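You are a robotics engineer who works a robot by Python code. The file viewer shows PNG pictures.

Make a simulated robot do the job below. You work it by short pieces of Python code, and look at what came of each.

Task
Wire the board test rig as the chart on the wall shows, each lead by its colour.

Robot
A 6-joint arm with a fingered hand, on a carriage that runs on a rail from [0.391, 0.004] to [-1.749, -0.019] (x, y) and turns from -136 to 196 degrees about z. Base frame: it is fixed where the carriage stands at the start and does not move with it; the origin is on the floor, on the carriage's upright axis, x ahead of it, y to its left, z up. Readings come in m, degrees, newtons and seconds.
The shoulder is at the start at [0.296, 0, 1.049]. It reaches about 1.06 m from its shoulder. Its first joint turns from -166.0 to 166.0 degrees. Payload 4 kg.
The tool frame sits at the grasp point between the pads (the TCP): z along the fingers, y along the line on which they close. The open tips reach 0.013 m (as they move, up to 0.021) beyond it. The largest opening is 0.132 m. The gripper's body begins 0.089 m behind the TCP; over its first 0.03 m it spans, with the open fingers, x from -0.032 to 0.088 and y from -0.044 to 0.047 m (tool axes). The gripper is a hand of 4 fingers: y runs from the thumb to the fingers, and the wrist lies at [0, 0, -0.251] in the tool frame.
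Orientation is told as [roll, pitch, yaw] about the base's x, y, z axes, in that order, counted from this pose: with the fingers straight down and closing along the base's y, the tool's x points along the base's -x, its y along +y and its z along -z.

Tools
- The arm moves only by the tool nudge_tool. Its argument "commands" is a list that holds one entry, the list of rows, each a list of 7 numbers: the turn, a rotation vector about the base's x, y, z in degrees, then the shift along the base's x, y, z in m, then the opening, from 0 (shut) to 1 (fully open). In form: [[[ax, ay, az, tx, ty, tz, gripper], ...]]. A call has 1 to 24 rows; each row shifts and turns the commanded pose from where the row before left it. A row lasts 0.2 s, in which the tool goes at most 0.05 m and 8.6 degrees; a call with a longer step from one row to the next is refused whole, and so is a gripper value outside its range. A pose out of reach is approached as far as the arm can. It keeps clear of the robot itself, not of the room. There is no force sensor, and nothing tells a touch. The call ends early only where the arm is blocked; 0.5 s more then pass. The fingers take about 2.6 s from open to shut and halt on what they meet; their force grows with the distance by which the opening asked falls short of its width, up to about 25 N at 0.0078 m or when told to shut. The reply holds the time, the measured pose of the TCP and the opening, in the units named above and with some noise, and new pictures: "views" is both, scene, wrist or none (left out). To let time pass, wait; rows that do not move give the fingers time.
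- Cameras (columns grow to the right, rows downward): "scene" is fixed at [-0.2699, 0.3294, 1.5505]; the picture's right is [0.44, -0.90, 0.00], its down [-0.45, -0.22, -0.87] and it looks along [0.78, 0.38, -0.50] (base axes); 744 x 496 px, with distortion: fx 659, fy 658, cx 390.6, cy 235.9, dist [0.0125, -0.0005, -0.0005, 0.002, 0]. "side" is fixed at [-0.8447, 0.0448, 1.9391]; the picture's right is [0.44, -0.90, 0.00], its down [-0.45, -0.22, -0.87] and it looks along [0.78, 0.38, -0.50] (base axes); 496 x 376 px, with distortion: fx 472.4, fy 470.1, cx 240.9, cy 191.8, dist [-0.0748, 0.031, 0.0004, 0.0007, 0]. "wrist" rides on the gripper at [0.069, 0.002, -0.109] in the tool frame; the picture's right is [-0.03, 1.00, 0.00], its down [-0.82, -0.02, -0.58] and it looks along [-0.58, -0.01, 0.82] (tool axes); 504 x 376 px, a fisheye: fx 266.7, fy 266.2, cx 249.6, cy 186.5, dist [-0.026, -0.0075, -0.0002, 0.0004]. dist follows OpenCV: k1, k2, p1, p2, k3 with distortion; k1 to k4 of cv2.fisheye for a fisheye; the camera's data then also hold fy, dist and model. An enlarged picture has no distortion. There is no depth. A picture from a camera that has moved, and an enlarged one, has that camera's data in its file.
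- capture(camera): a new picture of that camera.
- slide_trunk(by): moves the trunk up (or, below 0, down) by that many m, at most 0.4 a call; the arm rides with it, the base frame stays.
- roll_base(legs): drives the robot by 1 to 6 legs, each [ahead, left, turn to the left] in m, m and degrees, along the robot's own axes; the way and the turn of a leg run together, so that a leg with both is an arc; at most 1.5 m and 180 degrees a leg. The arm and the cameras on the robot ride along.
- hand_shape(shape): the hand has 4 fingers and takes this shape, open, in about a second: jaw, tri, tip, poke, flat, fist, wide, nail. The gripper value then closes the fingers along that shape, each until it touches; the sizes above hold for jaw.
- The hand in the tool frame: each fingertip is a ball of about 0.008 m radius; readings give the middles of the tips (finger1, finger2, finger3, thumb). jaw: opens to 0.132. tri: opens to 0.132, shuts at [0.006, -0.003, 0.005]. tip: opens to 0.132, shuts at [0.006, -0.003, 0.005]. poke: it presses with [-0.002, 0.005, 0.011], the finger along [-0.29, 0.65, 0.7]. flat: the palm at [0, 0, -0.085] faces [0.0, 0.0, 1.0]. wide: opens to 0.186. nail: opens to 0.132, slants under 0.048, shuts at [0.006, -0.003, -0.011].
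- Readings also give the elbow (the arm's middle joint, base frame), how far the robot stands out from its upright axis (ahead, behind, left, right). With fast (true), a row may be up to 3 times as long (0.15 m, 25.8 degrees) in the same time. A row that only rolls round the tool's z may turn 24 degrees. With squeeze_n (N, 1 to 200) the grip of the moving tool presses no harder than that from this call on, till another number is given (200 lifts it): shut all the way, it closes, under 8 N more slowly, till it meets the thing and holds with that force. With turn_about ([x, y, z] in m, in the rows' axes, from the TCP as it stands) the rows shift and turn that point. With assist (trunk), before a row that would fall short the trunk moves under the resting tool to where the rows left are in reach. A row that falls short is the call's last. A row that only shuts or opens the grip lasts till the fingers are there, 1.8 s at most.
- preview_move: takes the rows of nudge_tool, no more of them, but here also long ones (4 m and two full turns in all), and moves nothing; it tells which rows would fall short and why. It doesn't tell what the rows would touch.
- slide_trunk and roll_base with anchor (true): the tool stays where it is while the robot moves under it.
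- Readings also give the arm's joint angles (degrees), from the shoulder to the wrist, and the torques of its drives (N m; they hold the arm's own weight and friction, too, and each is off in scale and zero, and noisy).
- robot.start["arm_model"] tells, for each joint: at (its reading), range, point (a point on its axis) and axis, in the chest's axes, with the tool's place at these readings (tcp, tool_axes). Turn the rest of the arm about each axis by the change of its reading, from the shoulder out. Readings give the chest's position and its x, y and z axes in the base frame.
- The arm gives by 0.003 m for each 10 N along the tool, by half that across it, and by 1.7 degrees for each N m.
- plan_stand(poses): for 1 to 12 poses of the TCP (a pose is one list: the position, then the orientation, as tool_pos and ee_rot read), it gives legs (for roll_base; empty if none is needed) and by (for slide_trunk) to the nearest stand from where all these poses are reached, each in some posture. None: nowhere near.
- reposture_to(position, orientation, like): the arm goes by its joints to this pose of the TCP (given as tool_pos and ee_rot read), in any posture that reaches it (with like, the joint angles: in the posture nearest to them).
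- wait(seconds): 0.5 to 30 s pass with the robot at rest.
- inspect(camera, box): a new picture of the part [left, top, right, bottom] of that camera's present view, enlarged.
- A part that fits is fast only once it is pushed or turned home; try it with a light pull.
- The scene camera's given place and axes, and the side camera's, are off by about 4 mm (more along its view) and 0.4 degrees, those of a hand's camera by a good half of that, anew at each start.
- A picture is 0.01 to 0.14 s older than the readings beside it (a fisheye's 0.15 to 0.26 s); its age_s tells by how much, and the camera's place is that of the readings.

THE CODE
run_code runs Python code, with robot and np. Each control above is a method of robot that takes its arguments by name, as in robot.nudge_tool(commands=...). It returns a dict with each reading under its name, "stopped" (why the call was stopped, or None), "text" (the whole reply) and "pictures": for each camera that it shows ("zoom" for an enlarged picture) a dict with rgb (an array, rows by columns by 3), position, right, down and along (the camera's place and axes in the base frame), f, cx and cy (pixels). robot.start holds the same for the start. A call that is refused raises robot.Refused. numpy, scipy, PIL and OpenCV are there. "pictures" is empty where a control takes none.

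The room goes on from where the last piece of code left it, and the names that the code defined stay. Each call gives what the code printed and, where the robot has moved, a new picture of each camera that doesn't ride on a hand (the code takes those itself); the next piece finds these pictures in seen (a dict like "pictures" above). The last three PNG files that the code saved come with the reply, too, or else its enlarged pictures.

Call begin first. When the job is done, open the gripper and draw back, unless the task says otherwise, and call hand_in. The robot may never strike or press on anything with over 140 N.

Request:
begin()

```text
The code runs in /workdir/runs/start0.
time: 0.0
tool_pos: [0.1798, 0.421, 1.1946]
ee_rot: [0.0, 0.0, 0.1]
grip_width: 0.132
shape: jaw
fingertips: [[0.0184, 0.0738, 0.0048], [-0.0183, 0.0738, 0.005], [-0.0181, -0.0746, 0.0051], [0.0176, -0.0742, 0.005]]
joint angles: [-105.6, 2.7, 0.0, 97.3, 0.0, 80.1, 15.6]
joint torques: [0.71, -11.48, -0.8, -10.04, 0.05, -0.1, -0.11]
elbow: [0.2803, 0.055, 1.4703]
trunk travel left (down, up): [-0.365, 0.264]
robot x, y, heading: [-0.0004, -0.0004, -0.1]
stands out: [0.622, 1.981, 0.504, 0.238]
chest position: [0.2963, -0.0001, 1.0487]
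chest axes: [[1.0, 0.0, 0.0], [0.0, 1.0, 0.0], [0.0, 0.0, 1.0]]
at 0 s; pictures: scene, side
```

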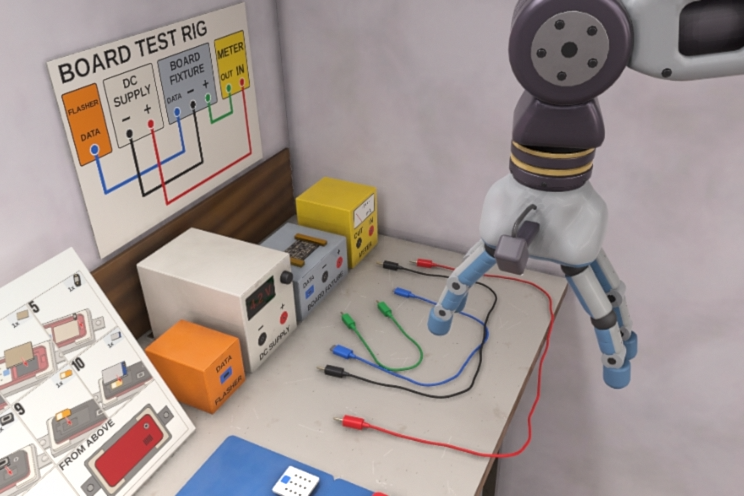

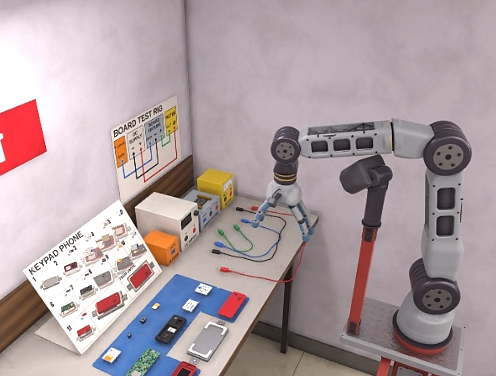

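```python
print(robot.start.keys())
print(robot.start['arm_model'])
from PIL import Image
def sv(p,name):
    Image.fromarray(p['rgb']).save(name)
r=robot.inspect(camera='scene',box=[40,0,290,260]); sv(r['pictures']['zoom'],'a.png')
r=robot.inspect(camera='scene',box=[190,170,400,420]); sv(r['pictures']['zoom'],'b.png')
r=robot.inspect(camera='scene',box=[300,230,580,470]); sv(r['pictures']['zoom'],'c.png')
print({k:(v if k!='rgb' else v.shape) for k,v in r['pictures']['zoom'].items()})
print(r['text'])
```

```text
dict_keys(['stopped', 'text', 'time', 'tool_pos', 'ee_rot', 'grip_width', 'shape', 'fingertips', 'joint angles', 'joint torques', 'elbow', 'trunk travel left (down, up)', 'robot x, y, heading', 'stands out', 'chest position', 'chest axes', 'pictures', 'arm_model'])
{'at': [-105.57, 2.66, 0.0, 97.25, 0.0, 80.09, 15.57], 'range': [[-164.0, 164.0], [-84.0, 118.0], [0.0, 0.0], [2.0, 147.0], [-164.0, 164.0], [-115.0, 115.0], [-172.0, 172.0]], 'point': [[0.0, 0.0, -0.1625], [0.0, 0.0, 0.0], [-0.0016, 0.0057, 0.1271], [-0.016, 0.0575, 0.4217], [-0.0497, 0.1783, 0.4404], [-0.1173, 0.4209, 0.3964], [-0.1173, 0.4209, 0.3264]], 'axis': [[0.0, 0.0, -1.0], [-0.9633, -0.2685, 0.0], [0.0, 0.0, 0.0], [-0.9633, -0.2685, 0.0], [-0.2645, 0.9489, -0.1721], [-0.9633, -0.2685, -0.0001], [0.0, 0.0, -1.0]], 'slides': [False, False, False, False, False, False, False], 'tcp': [-0.1173, 0.4209, 0.1451], 'tool_axes': [[-1.0, 0.0, 0.0], [0.0, 1.0, 0.0], [0.0, 0.0, -1.0]]}
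{'position': array([-0.2699,  0.3294,  1.5505]), 'right': array([ 0.4378, -0.8991,  0.    ]), 'down': array([-0.4506, -0.2194, -0.8653]), 'along': array([ 0.778 ,  0.3788, -0.5012]), 'f': 1372.8, 'cx': 269.7, 'cy': 12.2, 'age_s': 0.094, 'rgb': (500, 744, 3)}
2.08 times; it has an f, cx and cy of its own
at 0 s; pictures: a.png, b.png, c.png
```

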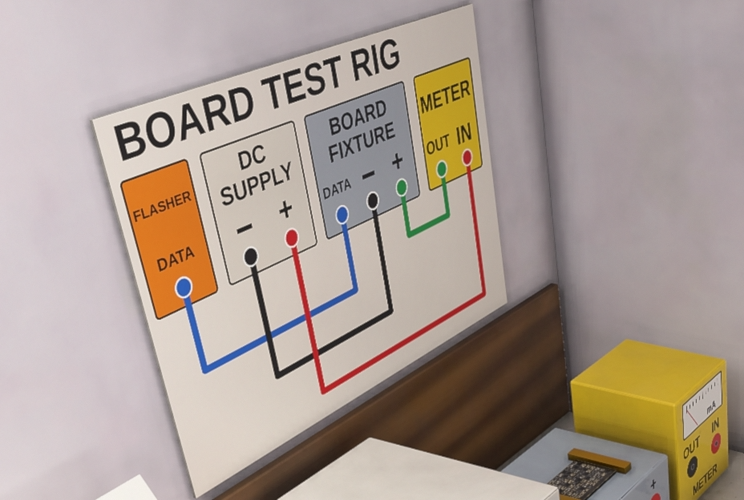

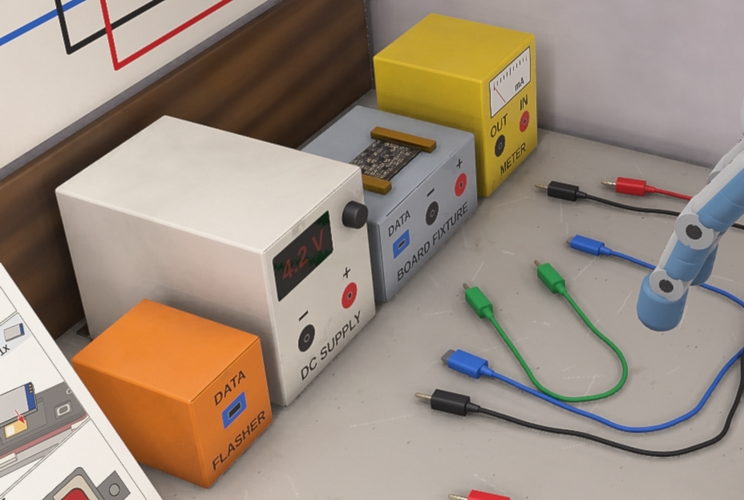

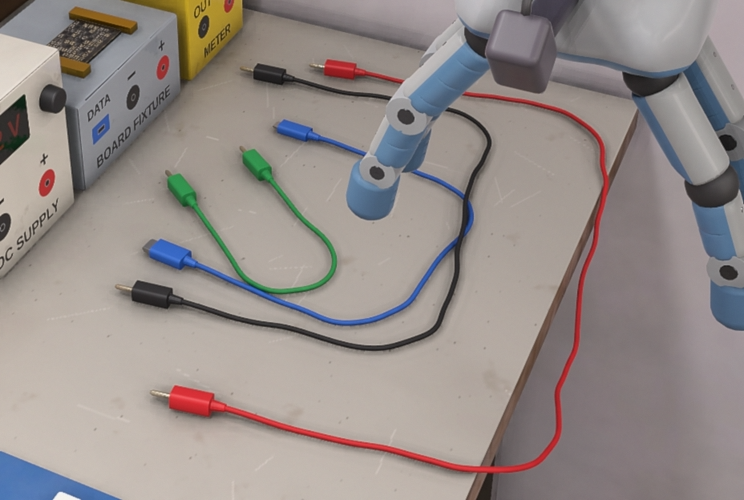

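```python
r=robot.capture(camera='wrist'); print(r['text']); p=r['pictures']['wrist']; sv(p,'a.png')
print({k:(v if k!='rgb' else v.shape) for k,v in p.items()})
r=robot.inspect(camera='side',box=[120,150,340,310]); sv(r['pictures']['zoom'],'b.png'); zs=r['pictures']['zoom']
print({k:(v if k!='rgb' else v.shape) for k,v in zs.items()})
for c in ['scene','side']:
    print({k:(v if k!='rgb' else v.shape) for k,v in robot.start['pictures'][c].items()})
```

```text
taken
{'position': array([0.1097, 0.4216, 1.3047]), 'right': array([0.026 , 0.9997, 0.0015]), 'down': array([ 0.8168, -0.0221,  0.5765]), 'along': array([ 0.5763, -0.0137, -0.8171]), 'f': 266.7, 'cx': 249.6, 'cy': 186.5, 'fy': 266.2, 'dist': array([-0.026 , -0.0075, -0.0002,  0.0004]), 'model': 'fisheye', 'age_s': 0.217, 'rgb': (376, 504, 3)}
{'position': array([-0.8447,  0.0448,  1.9391]), 'right': array([ 0.4428, -0.8966,  0.    ]), 'down': array([-0.4493, -0.2219, -0.8654]), 'along': array([ 0.7759,  0.3832, -0.5011]), 'f': 1055.7, 'cx': 272.9, 'cy': 100.7, 'age_s': 0.095, 'rgb': (375, 496, 3)}
{'position': array([-0.2699,  0.3294,  1.5505]), 'right': array([ 0.4378, -0.8991,  0.    ]), 'down': array([-0.4506, -0.2194, -0.8653]), 'along': array([ 0.778 ,  0.3788, -0.5012]), 'f': 659.0, 'cx': 390.6, 'cy': 235.9, 'fy': 658.0, 'dist': array([ 0.0125, -0.0005, -0.0005,  0.002 ,  0.    ]), 'model': 'radial', 'age_s': 0.094, 'rgb': (496, 744, 3)}
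{'position': array([-0.8447,  0.0448,  1.9391]), 'right': array([ 0.4428, -0.8966,  0.    ]), 'down': array([-0.4493, -0.2219, -0.8654]), 'along': array([ 0.7759,  0.3832, -0.5011]), 'f': 472.4, 'cx': 240.9, 'cy': 191.8, 'fy': 470.1, 'dist': array([-0.0748,  0.031 ,  0.0004,  0.0007,  0.    ]), 'model': 'radial', 'age_s': 0.095, 'rgb': (376, 496, 3)}
at 0 s; pictures: a.png, b.png
```

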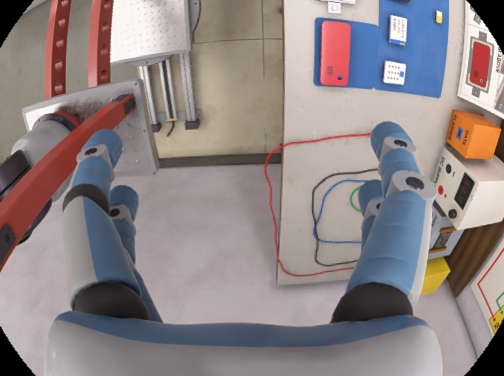

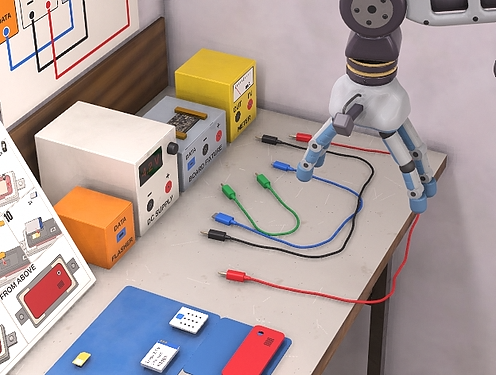

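```python
import cv2
from scipy.spatial.transform import Rotation as Rot
np.set_printoptions(precision=4,suppress=True,linewidth=160)
def KD(p):
    K=np.array([[p['f'],0,p['cx']],[0,p.get('fy',p['f']),p['cy']],[0,0,1.]])
    return K,p.get('dist'),p.get('model')
def camR(p):
    M=np.array([p['right'],p['down'],p['along']]).T
    u,s,vt=np.linalg.svd(M); return u@vt
def ray(p,uv):
    K,d,m=KD(p); uv=np.array(uv,float).reshape(1,1,2)
    if m=='fisheye': n=cv2.fisheye.undistortPoints(uv,K,np.array(d,float))[0,0]
    elif m=='radial': n=cv2.undistortPoints(uv,K,np.array(d,float))[0,0]
    else: n=np.array([(uv[0,0,0]-K[0,2])/K[0,0],(uv[0,0,1]-K[1,2])/K[1,1]])
    v=camR(p)@np.array([n[0],n[1],1.]); return np.array(p['position'],float),v/np.linalg.norm(v)
def proj(p,X):
    K,d,m=KD(p); X=np.array(X,float).reshape(-1,3); c=(X-p['position'])@camR(p)
    if m=='fisheye': uv=cv2.fisheye.projectPoints(c.reshape(-1,1,3),np.zeros(3),np.zeros(3),K,np.array(d,float))[0]
    else: uv=cv2.projectPoints(c,np.zeros(3),np.zeros(3),K,np.array(d,float) if m else None)[0]
    return uv.reshape(-1,2).squeeze()
def tri(obs):
    A=np.zeros((3,3));b=np.zeros(3);rs=[ray(p,uv) for p,uv in obs]
    for o,v in rs:
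        M=np.eye(3)-np.outer(v,v);A+=M;b+=M@o
    X=np.linalg.solve(A,b)
    return X,np.array([np.linalg.norm(np.cross(X-o,v)) for o,v in rs])
def onplane(p,uv,ax,val):
    o,v=ray(p,uv); return o+v*(val-o[ax])/v[ax]
S0=robot.start['pictures']['scene'];D0=robot.start['pictures']['side'];W0=p
print('corner',tri([(S0,(568,279)),(W0,(277,285))]))
print('flasher',tri([(S0,(226,375)),(W0,(461,134))]))
print('phone',tri([(zs,(189,319)),(W0,(395,73)),(S0,(296,481))]))
```

```text
corner (array([0.8683, 0.4928, 0.8114]), array([0.0052, 0.0052]))
flasher (array([0.2649, 0.8494, 0.9135]), array([0.0011, 0.0011]))
phone (array([0.1764, 0.6827, 0.8707]), array([0.0052, 0.0029, 0.0052]))
at 0 s; pictures: none, as the robot has not moved
```

```python
R0=np.diag([-1.,1,-1])
def rpy2R(a): return Rot.from_euler('xyz',a,degrees=True).as_matrix()@R0
def R2rpy(R): return Rot.from_matrix(R@R0.T).as_euler('xyz',degrees=True)
for tilt in (0,25):
    ps=[[0.265,0.83,0.91,tilt,0,0],[0.7,0.83,0.91,tilt,0,0],[0.25,0.68,0.87,tilt,0,0],[0.7,0.7,0.87,tilt,0,0]]
    Rt=Rot.from_euler('x',tilt,degrees=True).as_matrix()@rpy2R([0,0,90])
    print(Rt, R2rpy(Rt))
    ps=[q[:3]+list(map(float,R2rpy(Rt))) for q in ps]
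    print(robot.plan_stand(poses=ps)['text'])
print(robot.preview_move(commands=[[[0,0,90,0.2,0.2,-0.05,1]]])['text'])
```

```text
[[-0. -1.  0.]
 [-1.  0.  0.]
 [ 0.  0. -1.]] [ 0.  0. 90.]
legs: [[0.2891, 0.0032, 0.0], [0.0, 0.0, 60.0]]
by: 0.0
[[-0.     -1.      0.    ]
 [-0.9063  0.      0.4226]
 [-0.4226  0.     -0.9063]] [  0. -25.  90.]
legs: [[0.0708, 0.0008, 0.0], [0.0, 0.0, 30.0]]
by: 0.0
would fall short: row 1 (row 1: the arm would meet the robot's body; short by 0.187 m and 58.0 degrees; the last pose is in reach with the trunk moved by 0.2 m; with assist the robot looks for a place from which the rows are in reach)
fingertips at the last pose, as now bent (base frame): [[0.305, 0.603, 1.139], [0.305, 0.639, 1.139], [0.453, 0.639, 1.139], [0.453, 0.603, 1.139]]
at 0 s; pictures: scene, side
```

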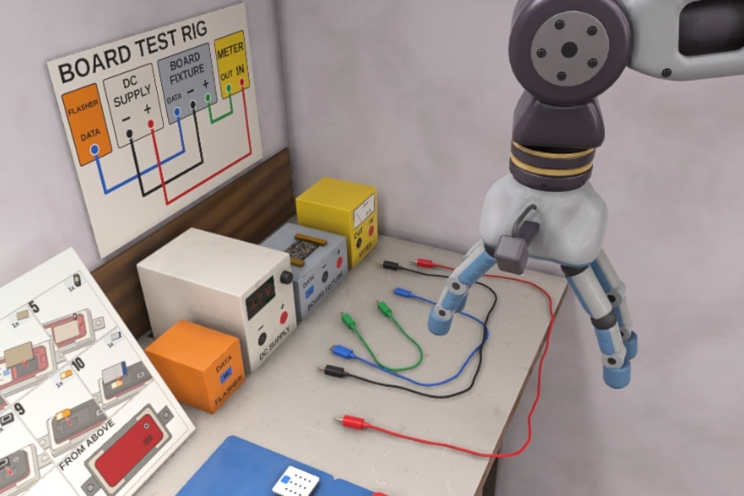

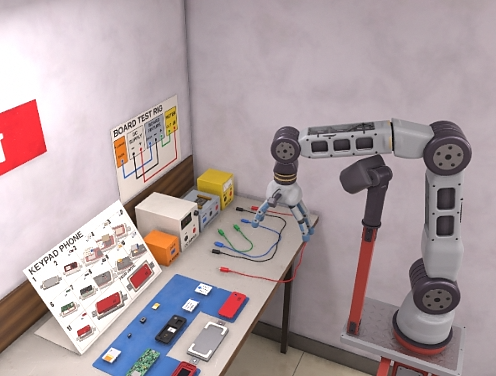

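```python
print('mast base',tri([(D0,(352,333)),(W0,(128,102))]))
print('plate c1',tri([(D0,(340,338)),(W0,(137,80))]))
print('plate c2',tri([(D0,(367,297)),(W0,(159,174))]))
for uv in [(568,279),(480,490),(380,236),(211,414),(246,378),(298,332),(353,270),(378,247)]:
    print(uv,onplane(S0,uv,2,0.86))
for tilt in (0,15,30):
  for z in (0.87,1.1):
    Rt=Rot.from_euler('x',tilt,degrees=True).as_matrix()@rpy2R([0,0,90])
    ps=[[0.25,0.83,z],[0.72,0.83,z],[0.22,0.62,z],[0.72,0.62,z]]
    ps=[q[:3]+list(map(float,R2rpy(Rt))) for q in ps]
    print(tilt,z,robot.plan_stand(poses=ps)['text'].replace('\n',' '))
```

```text
mast base (array([0.2286, 0.1904, 0.843 ]), array([0.0039, 0.0039]))
plate c1 (array([0.1882, 0.2179, 0.8464]), array([0.0028, 0.0028]))
plate c2 (array([0.4276, 0.1986, 0.811 ]), array([0.0107, 0.0107]))
(568, 279) [0.8022 0.4817 0.86  ]
(480, 490) [0.2789 0.4724 0.86  ]
(380, 236) [0.7919 0.871  0.86  ]
(211, 414) [0.234  0.8596 0.86  ]
(246, 378) [0.3167 0.8601 0.86  ]
(298, 332) [0.4459 0.85   0.86  ]
(353, 270) [0.6528 0.8589 0.86  ]
(378, 247) [0.7502 0.8546 0.86  ]
0 0.87 legs: [[0.2891, 0.0032, 0.0], [0.0, 0.0, 60.0]] by: 0.0
0 1.1 legs: [[0.2333, 0.0026, 0.0], [0.0, 0.0, 60.0]] by: 0.0
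15 0.87 legs: [[0.2141, 0.0024, 0.0], [0.0, 0.0, 60.0]] by: 0.0
15 1.1 legs: [[0.2908, 0.0032, 0.0], [0.0, 0.0, 60.0]] by: 0.0
30 0.87 legs: [[0.0, 0.0, 30.0]] by: 0.0
30 1.1 legs: [[0.0642, 0.0007, 0.0], [0.0, 0.0, 30.0]] by: 0.0
at 0 s; pictures: scene, side
```

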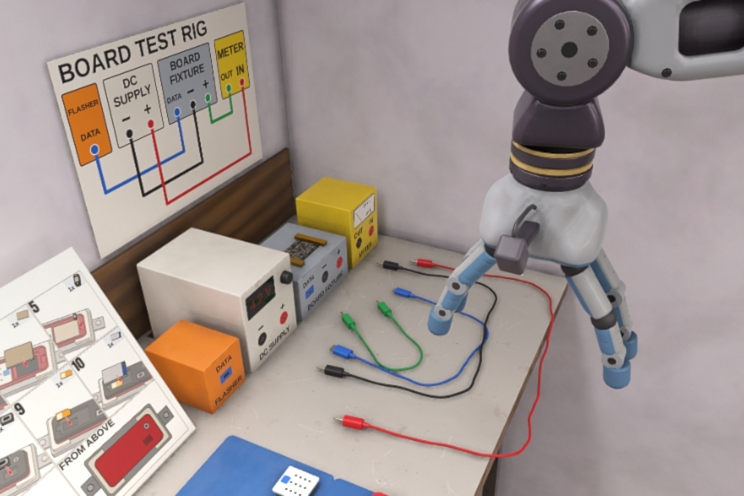

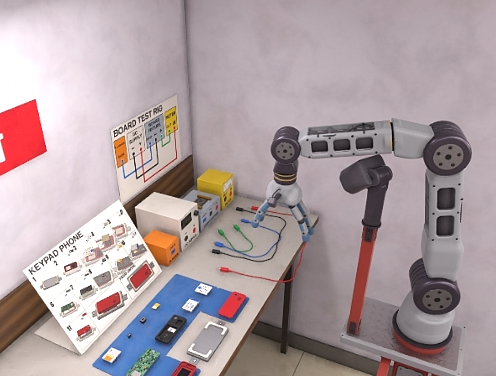

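```python
r=robot.roll_base(legs=[[0.1,0.001,0],[0,0,35]]); print(r['text'])
print({k:(v if k!='rgb' else v.shape) for k,v in r['pictures']['scene'].items()})
```

```text
time: 2.9
tool_pos: [-0.0032, 0.4458, 1.194]
ee_rot: [0.0, 0.0, 35.8]
grip_width: 0.132
shape: jaw
fingertips: [[0.0184, 0.0738, 0.0048], [-0.0183, 0.0738, 0.005], [-0.0181, -0.0746, 0.0051], [0.0176, -0.0742, 0.005]]
joint angles: [-105.6, 2.7, 0.0, 97.2, 0.0, 80.1, 15.6]
joint torques: [1.14, -11.76, -0.73, -9.83, 0.16, -0.18, -0.17]
elbow: [0.2901, 0.2096, 1.471]
trunk travel left (down, up): [-0.365, 0.264]
robot x, y, heading: [0.0979, 0.003, 35.8]
stands out: [0.504, 1.774, 1.3, 0.408]
chest position: [0.3372, 0.1733, 1.05]
chest axes: [[0.8118, 0.5839, 0.0], [-0.5839, 0.8118, 0.0], [0.0, 0.0, 1.0]]
{'position': array([-0.2699,  0.3294,  1.5505]), 'right': array([ 0.4378, -0.8991,  0.    ]), 'down': array([-0.4506, -0.2194, -0.8653]), 'along': array([ 0.778 ,  0.3788, -0.5012]), 'f': 659.0, 'cx': 390.6, 'cy': 235.9, 'fy': 658.0, 'dist': array([ 0.0125, -0.0005, -0.0005,  0.002 ,  0.    ]), 'model': 'radial', 'age_s': 0.083, 'rgb': (496, 744, 3)}
at 3 s; pictures: scene, side
```

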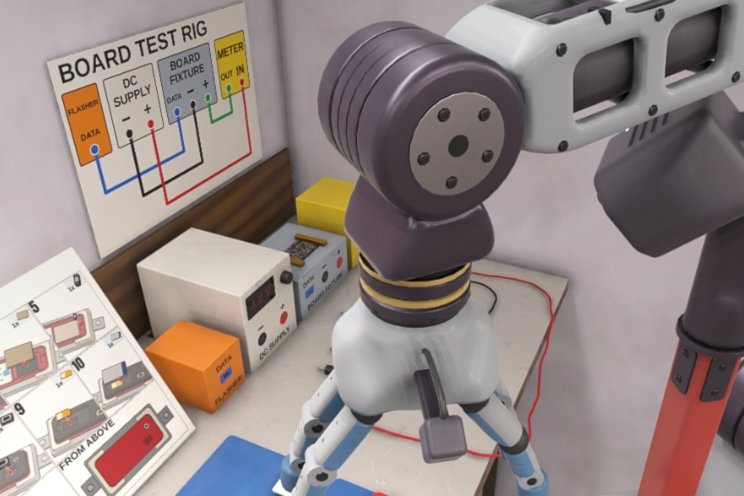

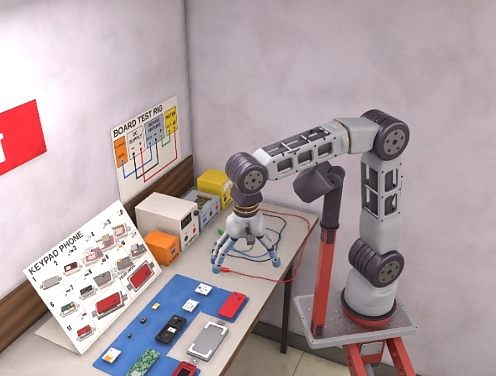

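```python
class St: pass
st=St(); st.p=np.array(r['tool_pos']); st.R=rpy2R(r['ee_rot']); st.g=1.0; st.last=r
def Rtool(tilt,yaw=0.):
    return Rot.from_euler('z',yaw,degrees=True).as_matrix()@Rot.from_euler('x',tilt,degrees=True).as_matrix()@rpy2R([0,0,90])
def mkrows(p,R,g,step,astep,p0,Rc):
    d=np.array(p,float)-p0; w=Rot.from_matrix(R@Rc.T).as_rotvec(degrees=True)
    n=max(1,int(np.ceil(max(np.linalg.norm(d)/step,np.linalg.norm(w)/astep)-1e-9)))
    return [[*map(float,w/n),*map(float,d/n),float(g)] for _ in range(n)]
def brief(r):
    print('t',r['time'],'pos',r['tool_pos'],'err',np.round((np.array(r['tool_pos'])-st.p)*1000,1),'rot',r['ee_rot'],'w',r['grip_width'],'tq',r['joint torques'],'STOP '+str(r['stopped']) if r['stopped'] else '')
def go(p=None,R=None,g=None,step=0.03,astep=6,views=None,hold=0,quiet=False,**kw):
    p=st.p.copy() if p is None else np.array(p,float); R=st.R if R is None else R; g=st.g if g is None else g
    rows=mkrows(p,R,g,step,astep,st.p,st.R)+[[0,0,0,0,0,0,float(g)]]*hold
    for i in range(0,len(rows),24):
        a=dict(kw)
        if views and i+24>=len(rows): a['views']=views
        r=robot.nudge_tool(commands=[rows[i:i+24]],**a); st.last=r
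        if r['stopped']:
            print(r['text']); st.p=np.array(r['tool_pos']); st.R=rpy2R(r['ee_rot']); st.g=g; return r
    st.p=p; st.R=R; st.g=g
    if not quiet: brief(r)
    return r
def prev(wps):
    p0,Rc=st.p,st.R; rows=[]
    for p,R in wps:
        rows+=mkrows(p,R,st.g,10,1000,p0,Rc); p0,Rc=np.array(p,float),R
    t=robot.preview_move(commands=[rows])['text']; print(t); return t
prev([([0.2,0.6,1.194],Rtool(0,-20)),([0.42,0.62,1.194],Rtool(0)),([0.45,0.68,1.08],Rtool(0))])
```

```text
every row is in reach
fingertips at the last pose, as now bent (base frame): [[0.376, 0.663, 1.075], [0.376, 0.699, 1.075], [0.524, 0.699, 1.075], [0.524, 0.663, 1.075]]
at 3 s; pictures: scene, side
```

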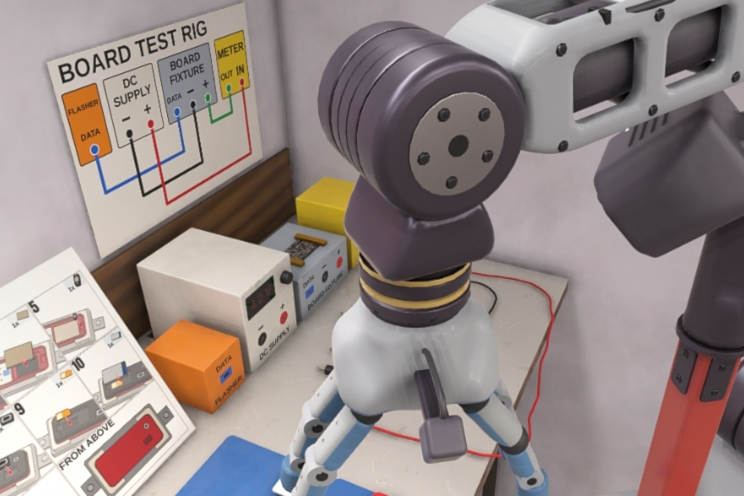

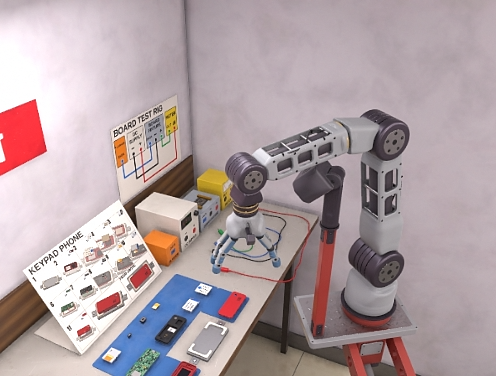

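```python
go([0.2,0.6,1.194],Rtool(0,-20)); go([0.42,0.62,1.194],Rtool(0)); go([0.45,0.66,1.06],Rtool(0))
def cap(name=None,cam='wrist',scale=2):
    robot.wait(seconds=0.5)
    r=robot.capture(camera=cam); p=r['pictures'][cam]
    if name: Image.fromarray(p['rgb']).resize((p['rgb'].shape[1]*scale,p['rgb'].shape[0]*scale),Image.BICUBIC).save(name)
    return p
W1=cap('a.png'); print({k:(v if k!='rgb' else v.shape) for k,v in W1.items()})
print(st.last['text'])
```

```text
t 5.1 pos [0.2023, 0.6034, 1.1972] err [2.3 3.4 3.2] rot [0.2, 0.1, 70.0] w 0.132 tq [0.6, -12.31, -0.72, -9.84, 0.01, -0.13, -0.08] 
t 7.0 pos [0.4215, 0.621, 1.1968] err [1.5 1.  2.8] rot [0.3, 0.0, 90.0] w 0.132 tq [0.33, -13.01, -0.76, -9.74, -0.02, -0.17, -0.1] 
t 8.5 pos [0.4524, 0.6616, 1.0612] err [2.4 1.6 1.2] rot [0.0, -0.1, 90.1] w 0.132 tq [0.75, -15.37, -0.69, -9.32, -0.07, -0.14, -0.1] 
{'position': array([0.4502, 0.5921, 1.171 ]), 'right': array([-0.9997,  0.0261, -0.0006]), 'down': array([0.021 , 0.8136, 0.581 ]), 'along': array([ 0.0156,  0.5808, -0.8139]), 'f': 266.7, 'cx': 249.6, 'cy': 186.5, 'fy': 266.2, 'dist': array([-0.026 , -0.0075, -0.0002,  0.0004]), 'model': 'fisheye', 'age_s': 0.216, 'rgb': (376, 504, 3)}
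time: 8.5
tool_pos: [0.4524, 0.6616, 1.0612]
ee_rot: [0.0, -0.1, 90.1]
grip_width: 0.132
shape: jaw
fingertips: [[0.0184, 0.0738, 0.0048], [-0.0183, 0.0738, 0.005], [-0.0181, -0.0746, 0.0051], [0.0176, -0.0742, 0.005]]
joint angles: [-41.1, 14.9, 0.0, 102.2, 0.0, 62.9, -103.1]
joint torques: [0.75, -15.37, -0.69, -9.32, -0.07, -0.14, -0.1]
elbow: [0.3732, 0.3188, 1.4497]
joints allow a turn about the tool's z of: [270.0, -70.0]
trunk travel left (down, up): [-0.365, 0.264]
robot x, y, heading: [0.0978, 0.003, 35.8]
stands out: [0.757, 1.774, 1.301, 0.408]
chest position: [0.3371, 0.1733, 1.05]
chest axes: [[0.8117, 0.5841, 0.0], [-0.5841, 0.8117, 0.0], [0.0, 0.0, 1.0]]
at 9 s; pictures: scene, side, a.png
```

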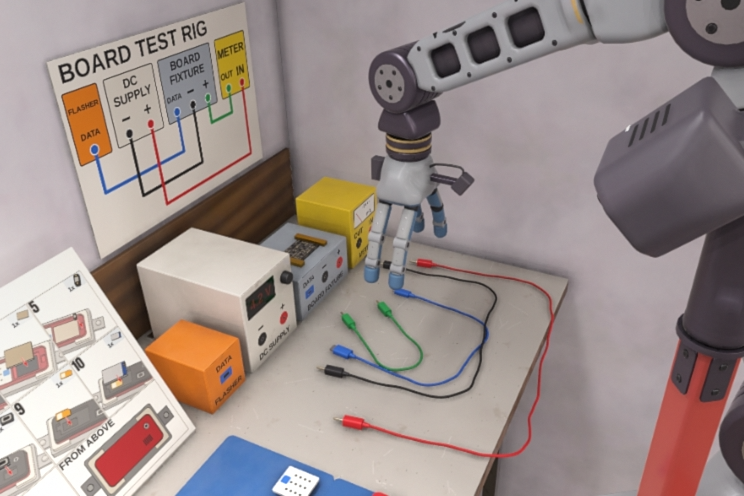

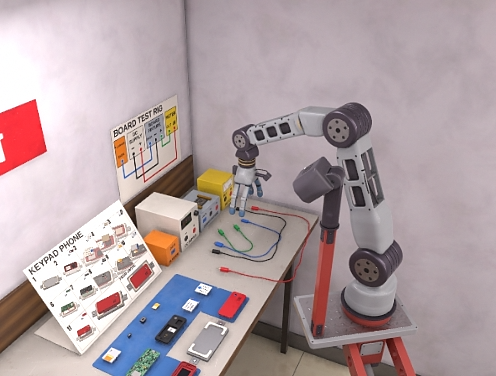

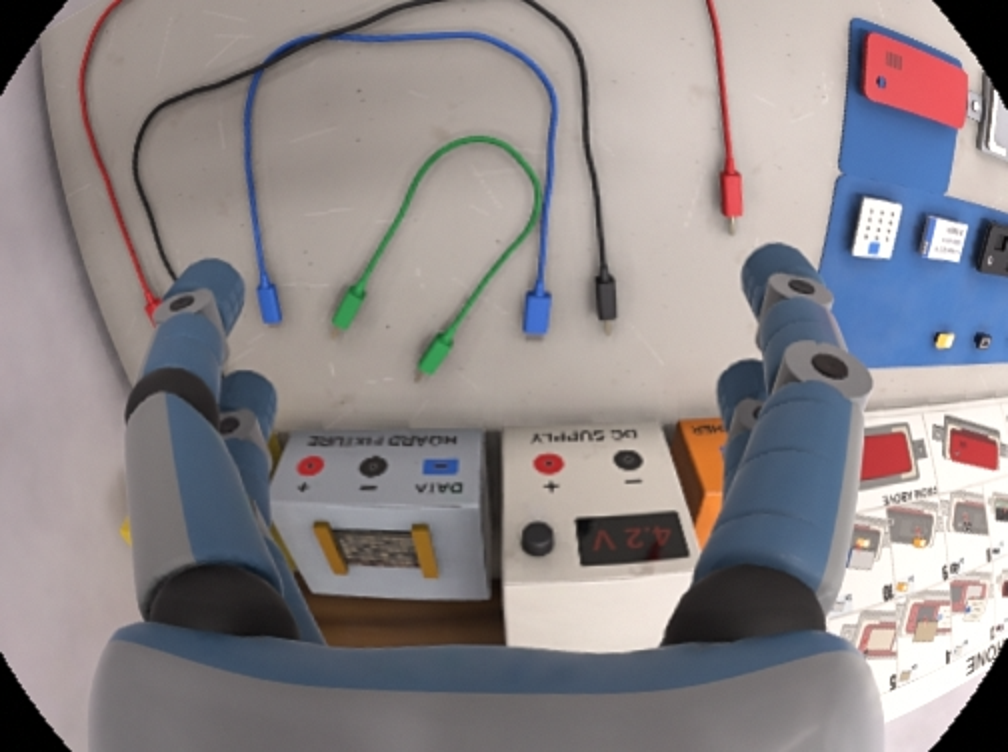

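```python
def zoom(box,name=None,cam='wrist'):
    r=robot.inspect(camera=cam,box=[int(round(b)) for b in box]); p=r['pictures']['zoom']
    if name: sv(p,name)
    return p
def zoomat(X,half=42,name=None,cam='wrist',ref=None):
    if ref is None: ref=robot.capture(camera=cam)['pictures'][cam]
    u,v=proj(ref,X); H,W=ref['rgb'].shape[:2]; hv=half*H/W
    u=np.clip(u,half,W-half); v=np.clip(v,hv,H-hv)
    return zoom([u-half,v-hv,u+half,v+hv],name,cam)
def montage(ps,name,cols=2,scale=1):
    ims=[p['rgb'] if isinstance(p,dict) else p for p in ps]
    h=max(i.shape[0] for i in ims);w=max(i.shape[1] for i in ims);rows=(len(ims)+cols-1)//cols
    M=np.zeros((rows*h,cols*w,3),np.uint8)
    for k,i in enumerate(ims): M[(k//cols)*h:(k//cols)*h+i.shape[0],(k%cols)*w:(k%cols)*w+i.shape[1]]=i
    im=Image.fromarray(M)
    if scale!=1: im=im.resize((int(im.width*scale),int(im.height*scale)),Image.BICUBIC)
    im.save(name)
z1=zoom([110,125,194,188]); z2=zoom([240,122,324,185]); z3=zoom([145,200,245,275]); z4=zoom([240,200,340,275])
montage([z1,z2,z3,z4],'a.png')
print({k:(v if k!='rgb' else v.shape) for k,v in z1.items()})
z5=zoom([190,345,280,405],cam='scene'); z6=zoom([285,250,375,310],cam='scene'); z7=zoom([310,330,400,390],cam='scene'); z8=zoom([370,245,460,305],cam='scene')
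montage([z5,z6,z7,z8],'b.png')
```

```text
{'position': array([0.4502, 0.5921, 1.171 ]), 'right': array([-0.9997,  0.0261, -0.0006]), 'down': array([0.021 , 0.8136, 0.581 ]), 'along': array([ 0.0156,  0.5808, -0.8139]), 'f': 1311.5, 'cx': 781.8, 'cy': 420.0, 'age_s': 0.216, 'rgb': (504, 504, 3)}
at 9 s; pictures: a.png, b.png
```

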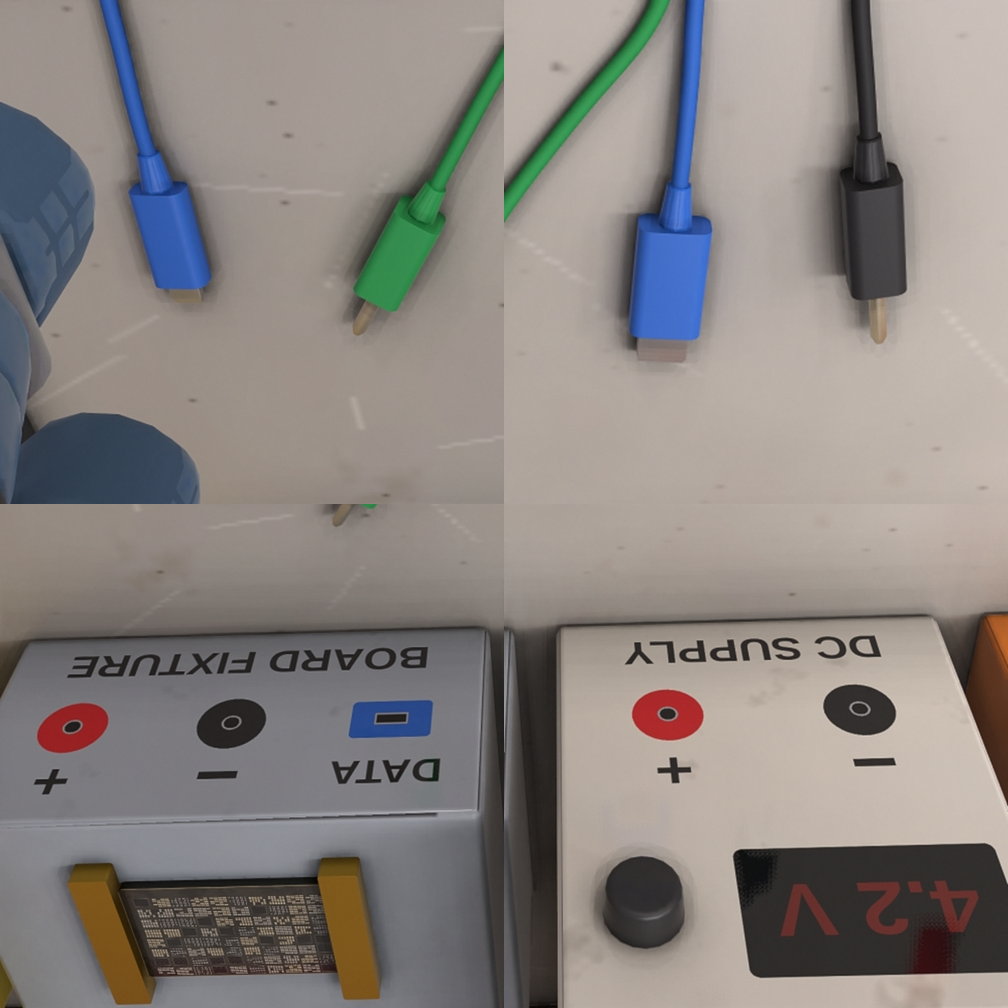

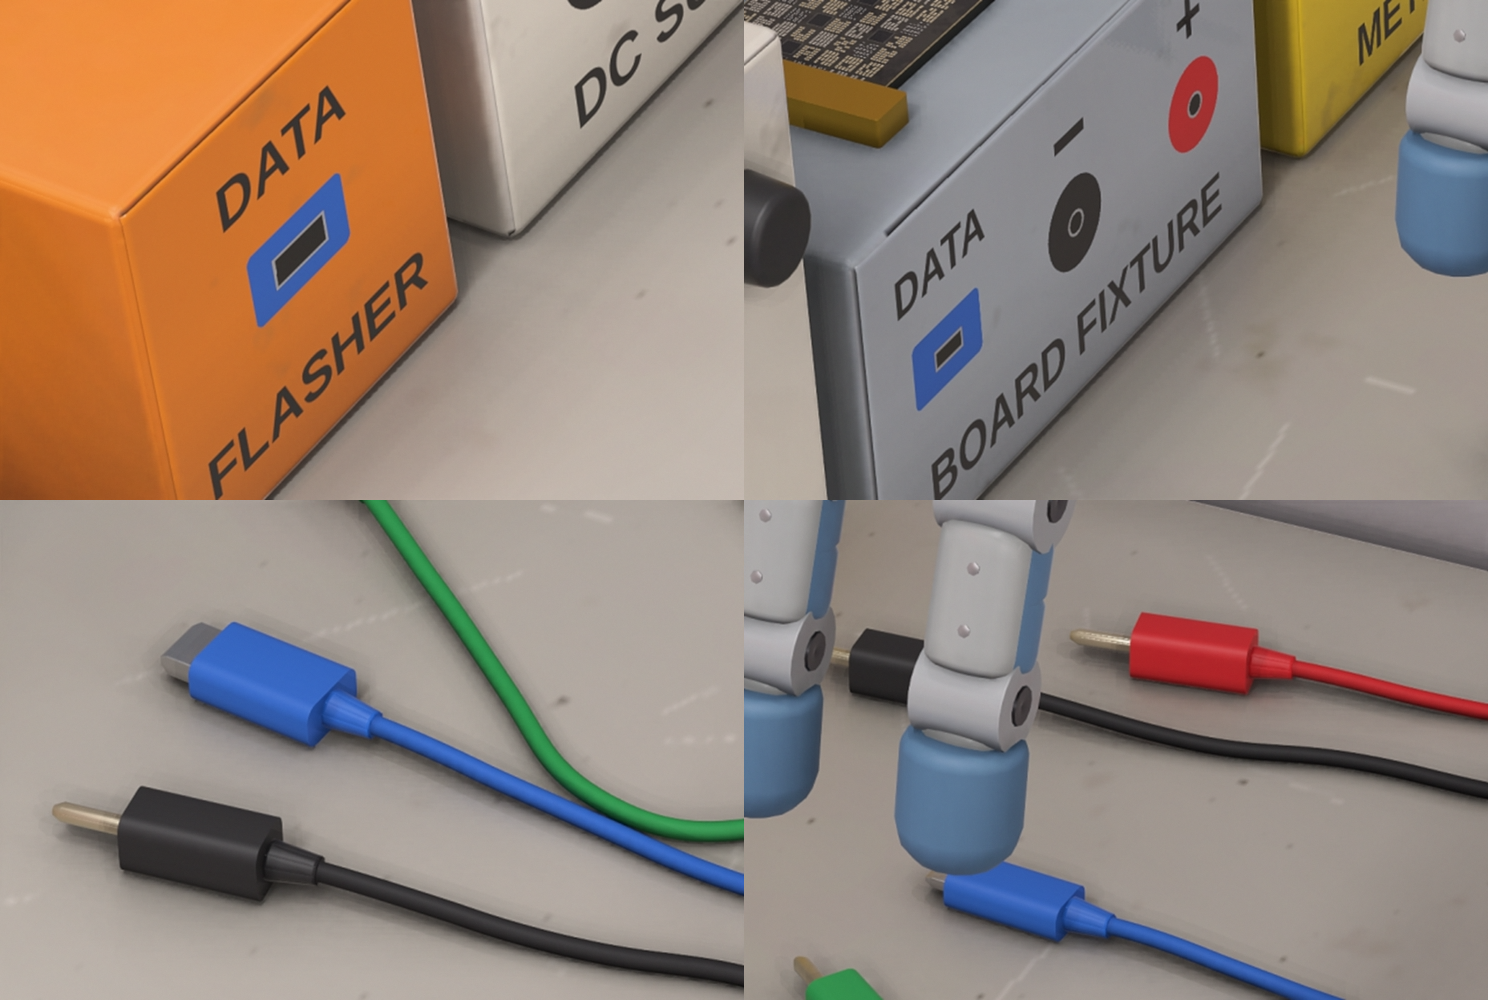

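```python
ims=[];ims2=[]
for sh in ['tri','tip','nail']:
    r=robot.hand_shape(shape=sh); st.g=1.0; print(sh,r['fingertips'],r['grip_width'])
    for g in (0.25,0.09):
        r=go(g=g,hold=3,quiet=True); print('  ',g,r['fingertips'],r['grip_width'])
    ims.append(cap())
    ims2.append(zoomat(np.array(r['tool_pos'])+[0,0,0.04],half=90,cam='scene'))
montage(ims,'a.png',cols=3); montage(ims2,'b.png',cols=2)
```

```text
tri [[0.0184, 0.0738, 0.0048], [-0.0183, 0.0738, 0.005], [-0.0181, -0.0746, 0.0051], [0.0176, -0.0742, 0.005]] 0.132
   0.25 [[0.0174, 0.0237, 0.0048], [-0.0179, 0.0237, 0.0047], [-0.018, -0.0245, 0.0058], [0.0175, -0.0241, 0.0043]] 0.0342
   0.09 [[0.0182, 0.0145, 0.0054], [-0.0181, 0.0126, 0.0049], [-0.0181, -0.0138, 0.005], [0.0188, -0.0146, 0.0058]] 0.0115
tip [[0.0181, 0.0728, 0.0059], [-0.0178, 0.0723, 0.0046], [-0.0178, -0.0731, 0.0055], [0.0184, -0.0735, 0.0059]] 0.1233
   0.25 [[0.0177, 0.0239, 0.0045], [-0.0182, 0.0235, 0.0056], [-0.0185, -0.024, 0.0054], [0.0179, -0.0238, 0.0046]] 0.0335
   0.09 [[0.0183, 0.0135, 0.0051], [-0.0179, 0.0137, 0.0049], [-0.0185, -0.0126, 0.0049], [0.0182, -0.0144, 0.004]] 0.0126
nail [[0.0178, 0.0732, 0.0057], [-0.0184, 0.0722, 0.0057], [-0.0174, -0.0724, 0.0059], [0.0184, -0.0738, 0.0057]] 0.1259
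   0.25 [[0.0177, 0.0242, -0.0112], [-0.0176, 0.0245, -0.0109], [-0.0183, -0.0239, -0.0108], [0.0178, -0.025, -0.0109]] 0.032
   0.09 [[0.018, 0.014, -0.0113], [-0.018, 0.0141, -0.0111], [-0.0184, -0.0145, -0.0116], [0.0177, -0.0144, -0.0106]] 0.0115
at 27 s; pictures: scene, side, a.png, b.png
```

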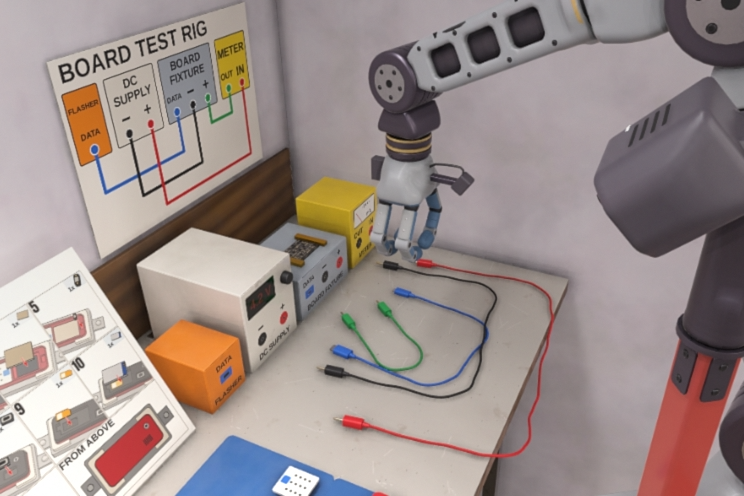

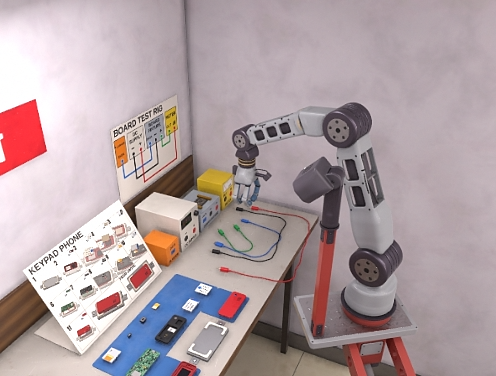

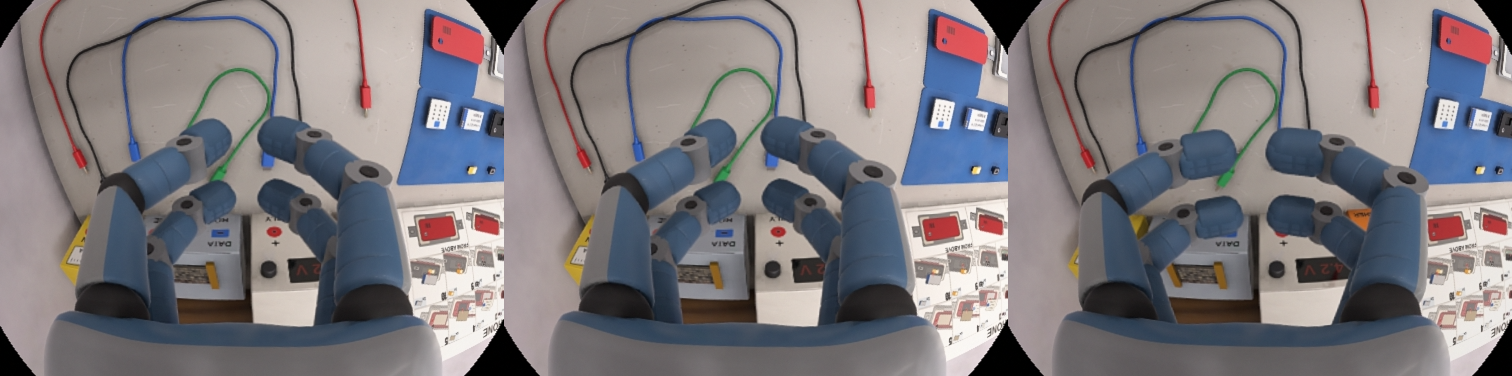

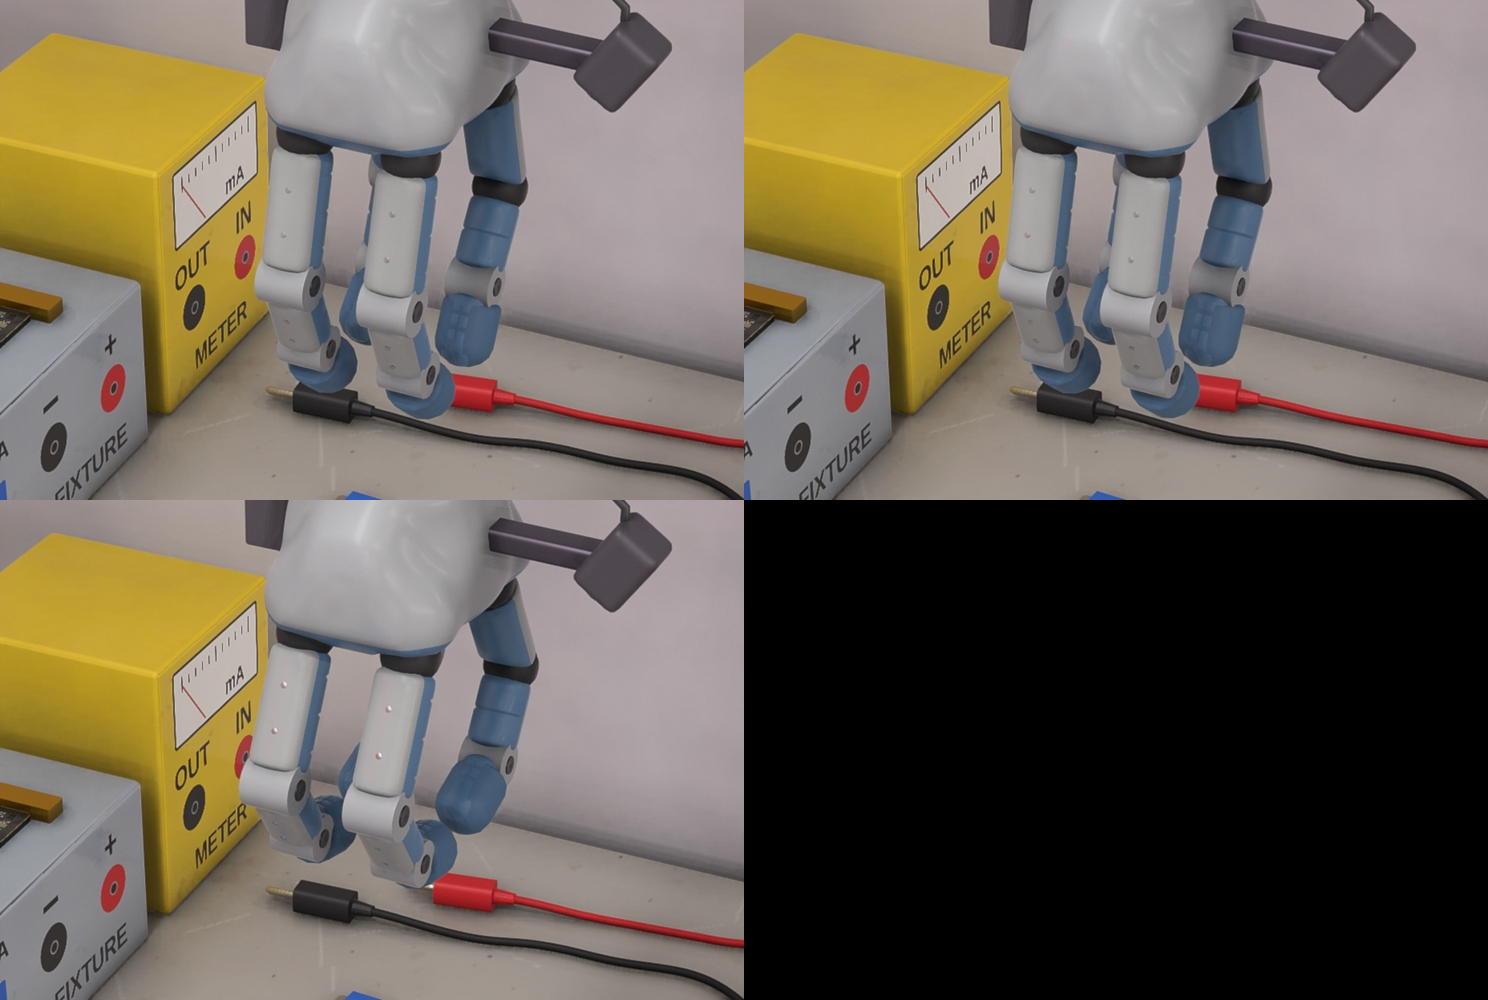

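```python
r=robot.hand_shape(shape='jaw'); st.g=1.0
SC=robot.capture(camera='scene')['pictures']['scene']
S={}
S['fixD']=tri([(z3,(391,214)),(z6,(948-744,349))])
S['fix-']=tri([(z3,(231,218)),(z6,(1076-744,222))])
S['fix+']=tri([(z3,(72,222)),(z6,(1194-744,104))])
S['sup+']=tri([(z4,(667-504,210)),(S0,(284,317))])
S['sup-']=tri([(z4,(859-504,204)),(S0,(262,339))])
for k,v in S.items(): print(k,v)
yf=np.mean([v[0][1] for v in S.values()])
S={k:v[0] for k,v in S.items()}
S['flD']=onplane(z5,(300,251),1,yf)
zz=ims2[0]
S['mOUT']=onplane(zz,(194,308),1,yf); S['mIN']=onplane(zz,(245,257),1,yf)
print(S)
for i in range(4):
    r=robot.wait(seconds=0.5); p=robot.capture(camera='wrist')['pictures']['wrist']
    print(r['tool_pos'],r['ee_rot'],p['position'],p['along'],p['right'])
```

```text
fixD (array([0.4978, 0.8571, 0.9084]), array([0.0017, 0.0017]))
fix- (array([0.5459, 0.855 , 0.9113]), array([0.0014, 0.0014]))
fix+ (array([0.5929, 0.8528, 0.9144]), array([0.0011, 0.0011]))
sup+ (array([0.4223, 0.8587, 0.906 ]), array([0.0016, 0.0016]))
sup- (array([0.3642, 0.8607, 0.9026]), array([0.0018, 0.0018]))
{'fixD': array([0.4978, 0.8571, 0.9084]), 'fix-': array([0.5459, 0.855 , 0.9113]), 'fix+': array([0.5929, 0.8528, 0.9144]), 'sup+': array([0.4223, 0.8587, 0.906 ]), 'sup-': array([0.3642, 0.8607, 0.9026]), 'flD': array([0.2734, 0.8569, 0.9022]), 'mOUT': array([0.6752, 0.8569, 0.909 ]), 'mIN': array([0.7262, 0.8569, 0.9099])}
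[0.4507, 0.6624, 1.0623] [0.0, -0.1, 90.1] [0.4501 0.5921 1.1711] [ 0.0156  0.5808 -0.8139] [-0.9997  0.0261 -0.0006]
[0.4507, 0.6624, 1.0623] [0.0, -0.1, 90.1] [0.4501 0.5921 1.1711] [ 0.0156  0.5808 -0.8139] [-0.9997  0.0261 -0.0006]
[0.4507, 0.6624, 1.0623] [0.0, -0.1, 90.1] [0.4501 0.5921 1.1711] [ 0.0156  0.5808 -0.8139] [-0.9997  0.0261 -0.0005]
[0.4507, 0.6624, 1.0623] [0.0, -0.1, 90.1] [0.4501 0.5921 1.1711] [ 0.0156  0.5808 -0.8139] [-0.9997  0.0261 -0.0006]
at 30 s; pictures: scene, side
```

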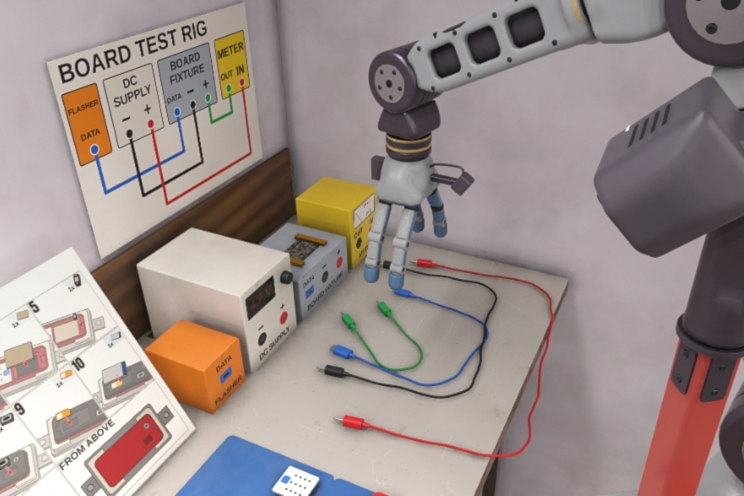

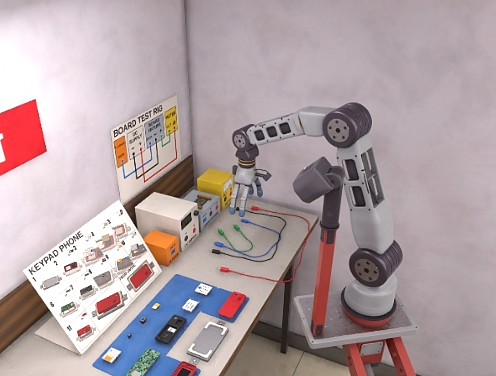

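```python
def rectify(p,C,e1,e2,half=0.02,res=0.0001,half2=None):
    half2=half2 or half
    n=int(round(2*half/res)); m=int(round(2*half2/res))
    a=(np.arange(n)-(n-1)/2)*res; b=(np.arange(m)-(m-1)/2)*res
    A,B=np.meshgrid(a,b); X=np.array(C)+A[...,None]*np.array(e1,float)+B[...,None]*np.array(e2,float)
    if p.get('model'):
        uv=proj(p,X.reshape(-1,3)).reshape(m,n,2).astype(np.float32)
    else:
        c=(X-p['position'])@camR(p); uv=np.stack([p['f']*c[...,0]/c[...,2]+p['cx'],p['f']*c[...,1]/c[...,2]+p['cy']],-1).astype(np.float32)
    return cv2.remap(p['rgb'],uv[...,0],uv[...,1],cv2.INTER_CUBIC),X
views=[]
def collect(names=None,lim=150):
    ref=cap(); d={'ref':ref,'cmd':(st.p.copy(),st.R.copy()),'z':{}}
    for k,X in S.items():
        if names and k not in names: continue
        u,v=proj(ref,X)
        if abs(u-250)<lim and 30<v<305:
            dist=np.linalg.norm(X-ref['position']); h=max(32,267*0.022/dist)
            d['z'][k]=zoom([u-h,v-h,u+h,v+h])
    views.append(d); return d
poses=[([0.45,0.74,0.98],Rtool(0)),([0.58,0.75,0.96],Rtool(0)),([0.66,0.74,0.96],Rtool(10,-10)),([0.62,0.72,0.97],Rtool(20,20)),([0.5,0.72,0.95],Rtool(25,0)),([0.4,0.72,0.96],Rtool(20,-25)),([0.32,0.75,0.96],Rtool(0)),([0.36,0.72,0.97],Rtool(15,20))]
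prev(poses)
```

```text
every row is in reach
fingertips at the last pose, as now bent (base frame): [[0.296, 0.681, 0.961], [0.284, 0.713, 0.97], [0.423, 0.764, 0.97], [0.435, 0.731, 0.961]]
at 30 s; pictures: scene, side
```

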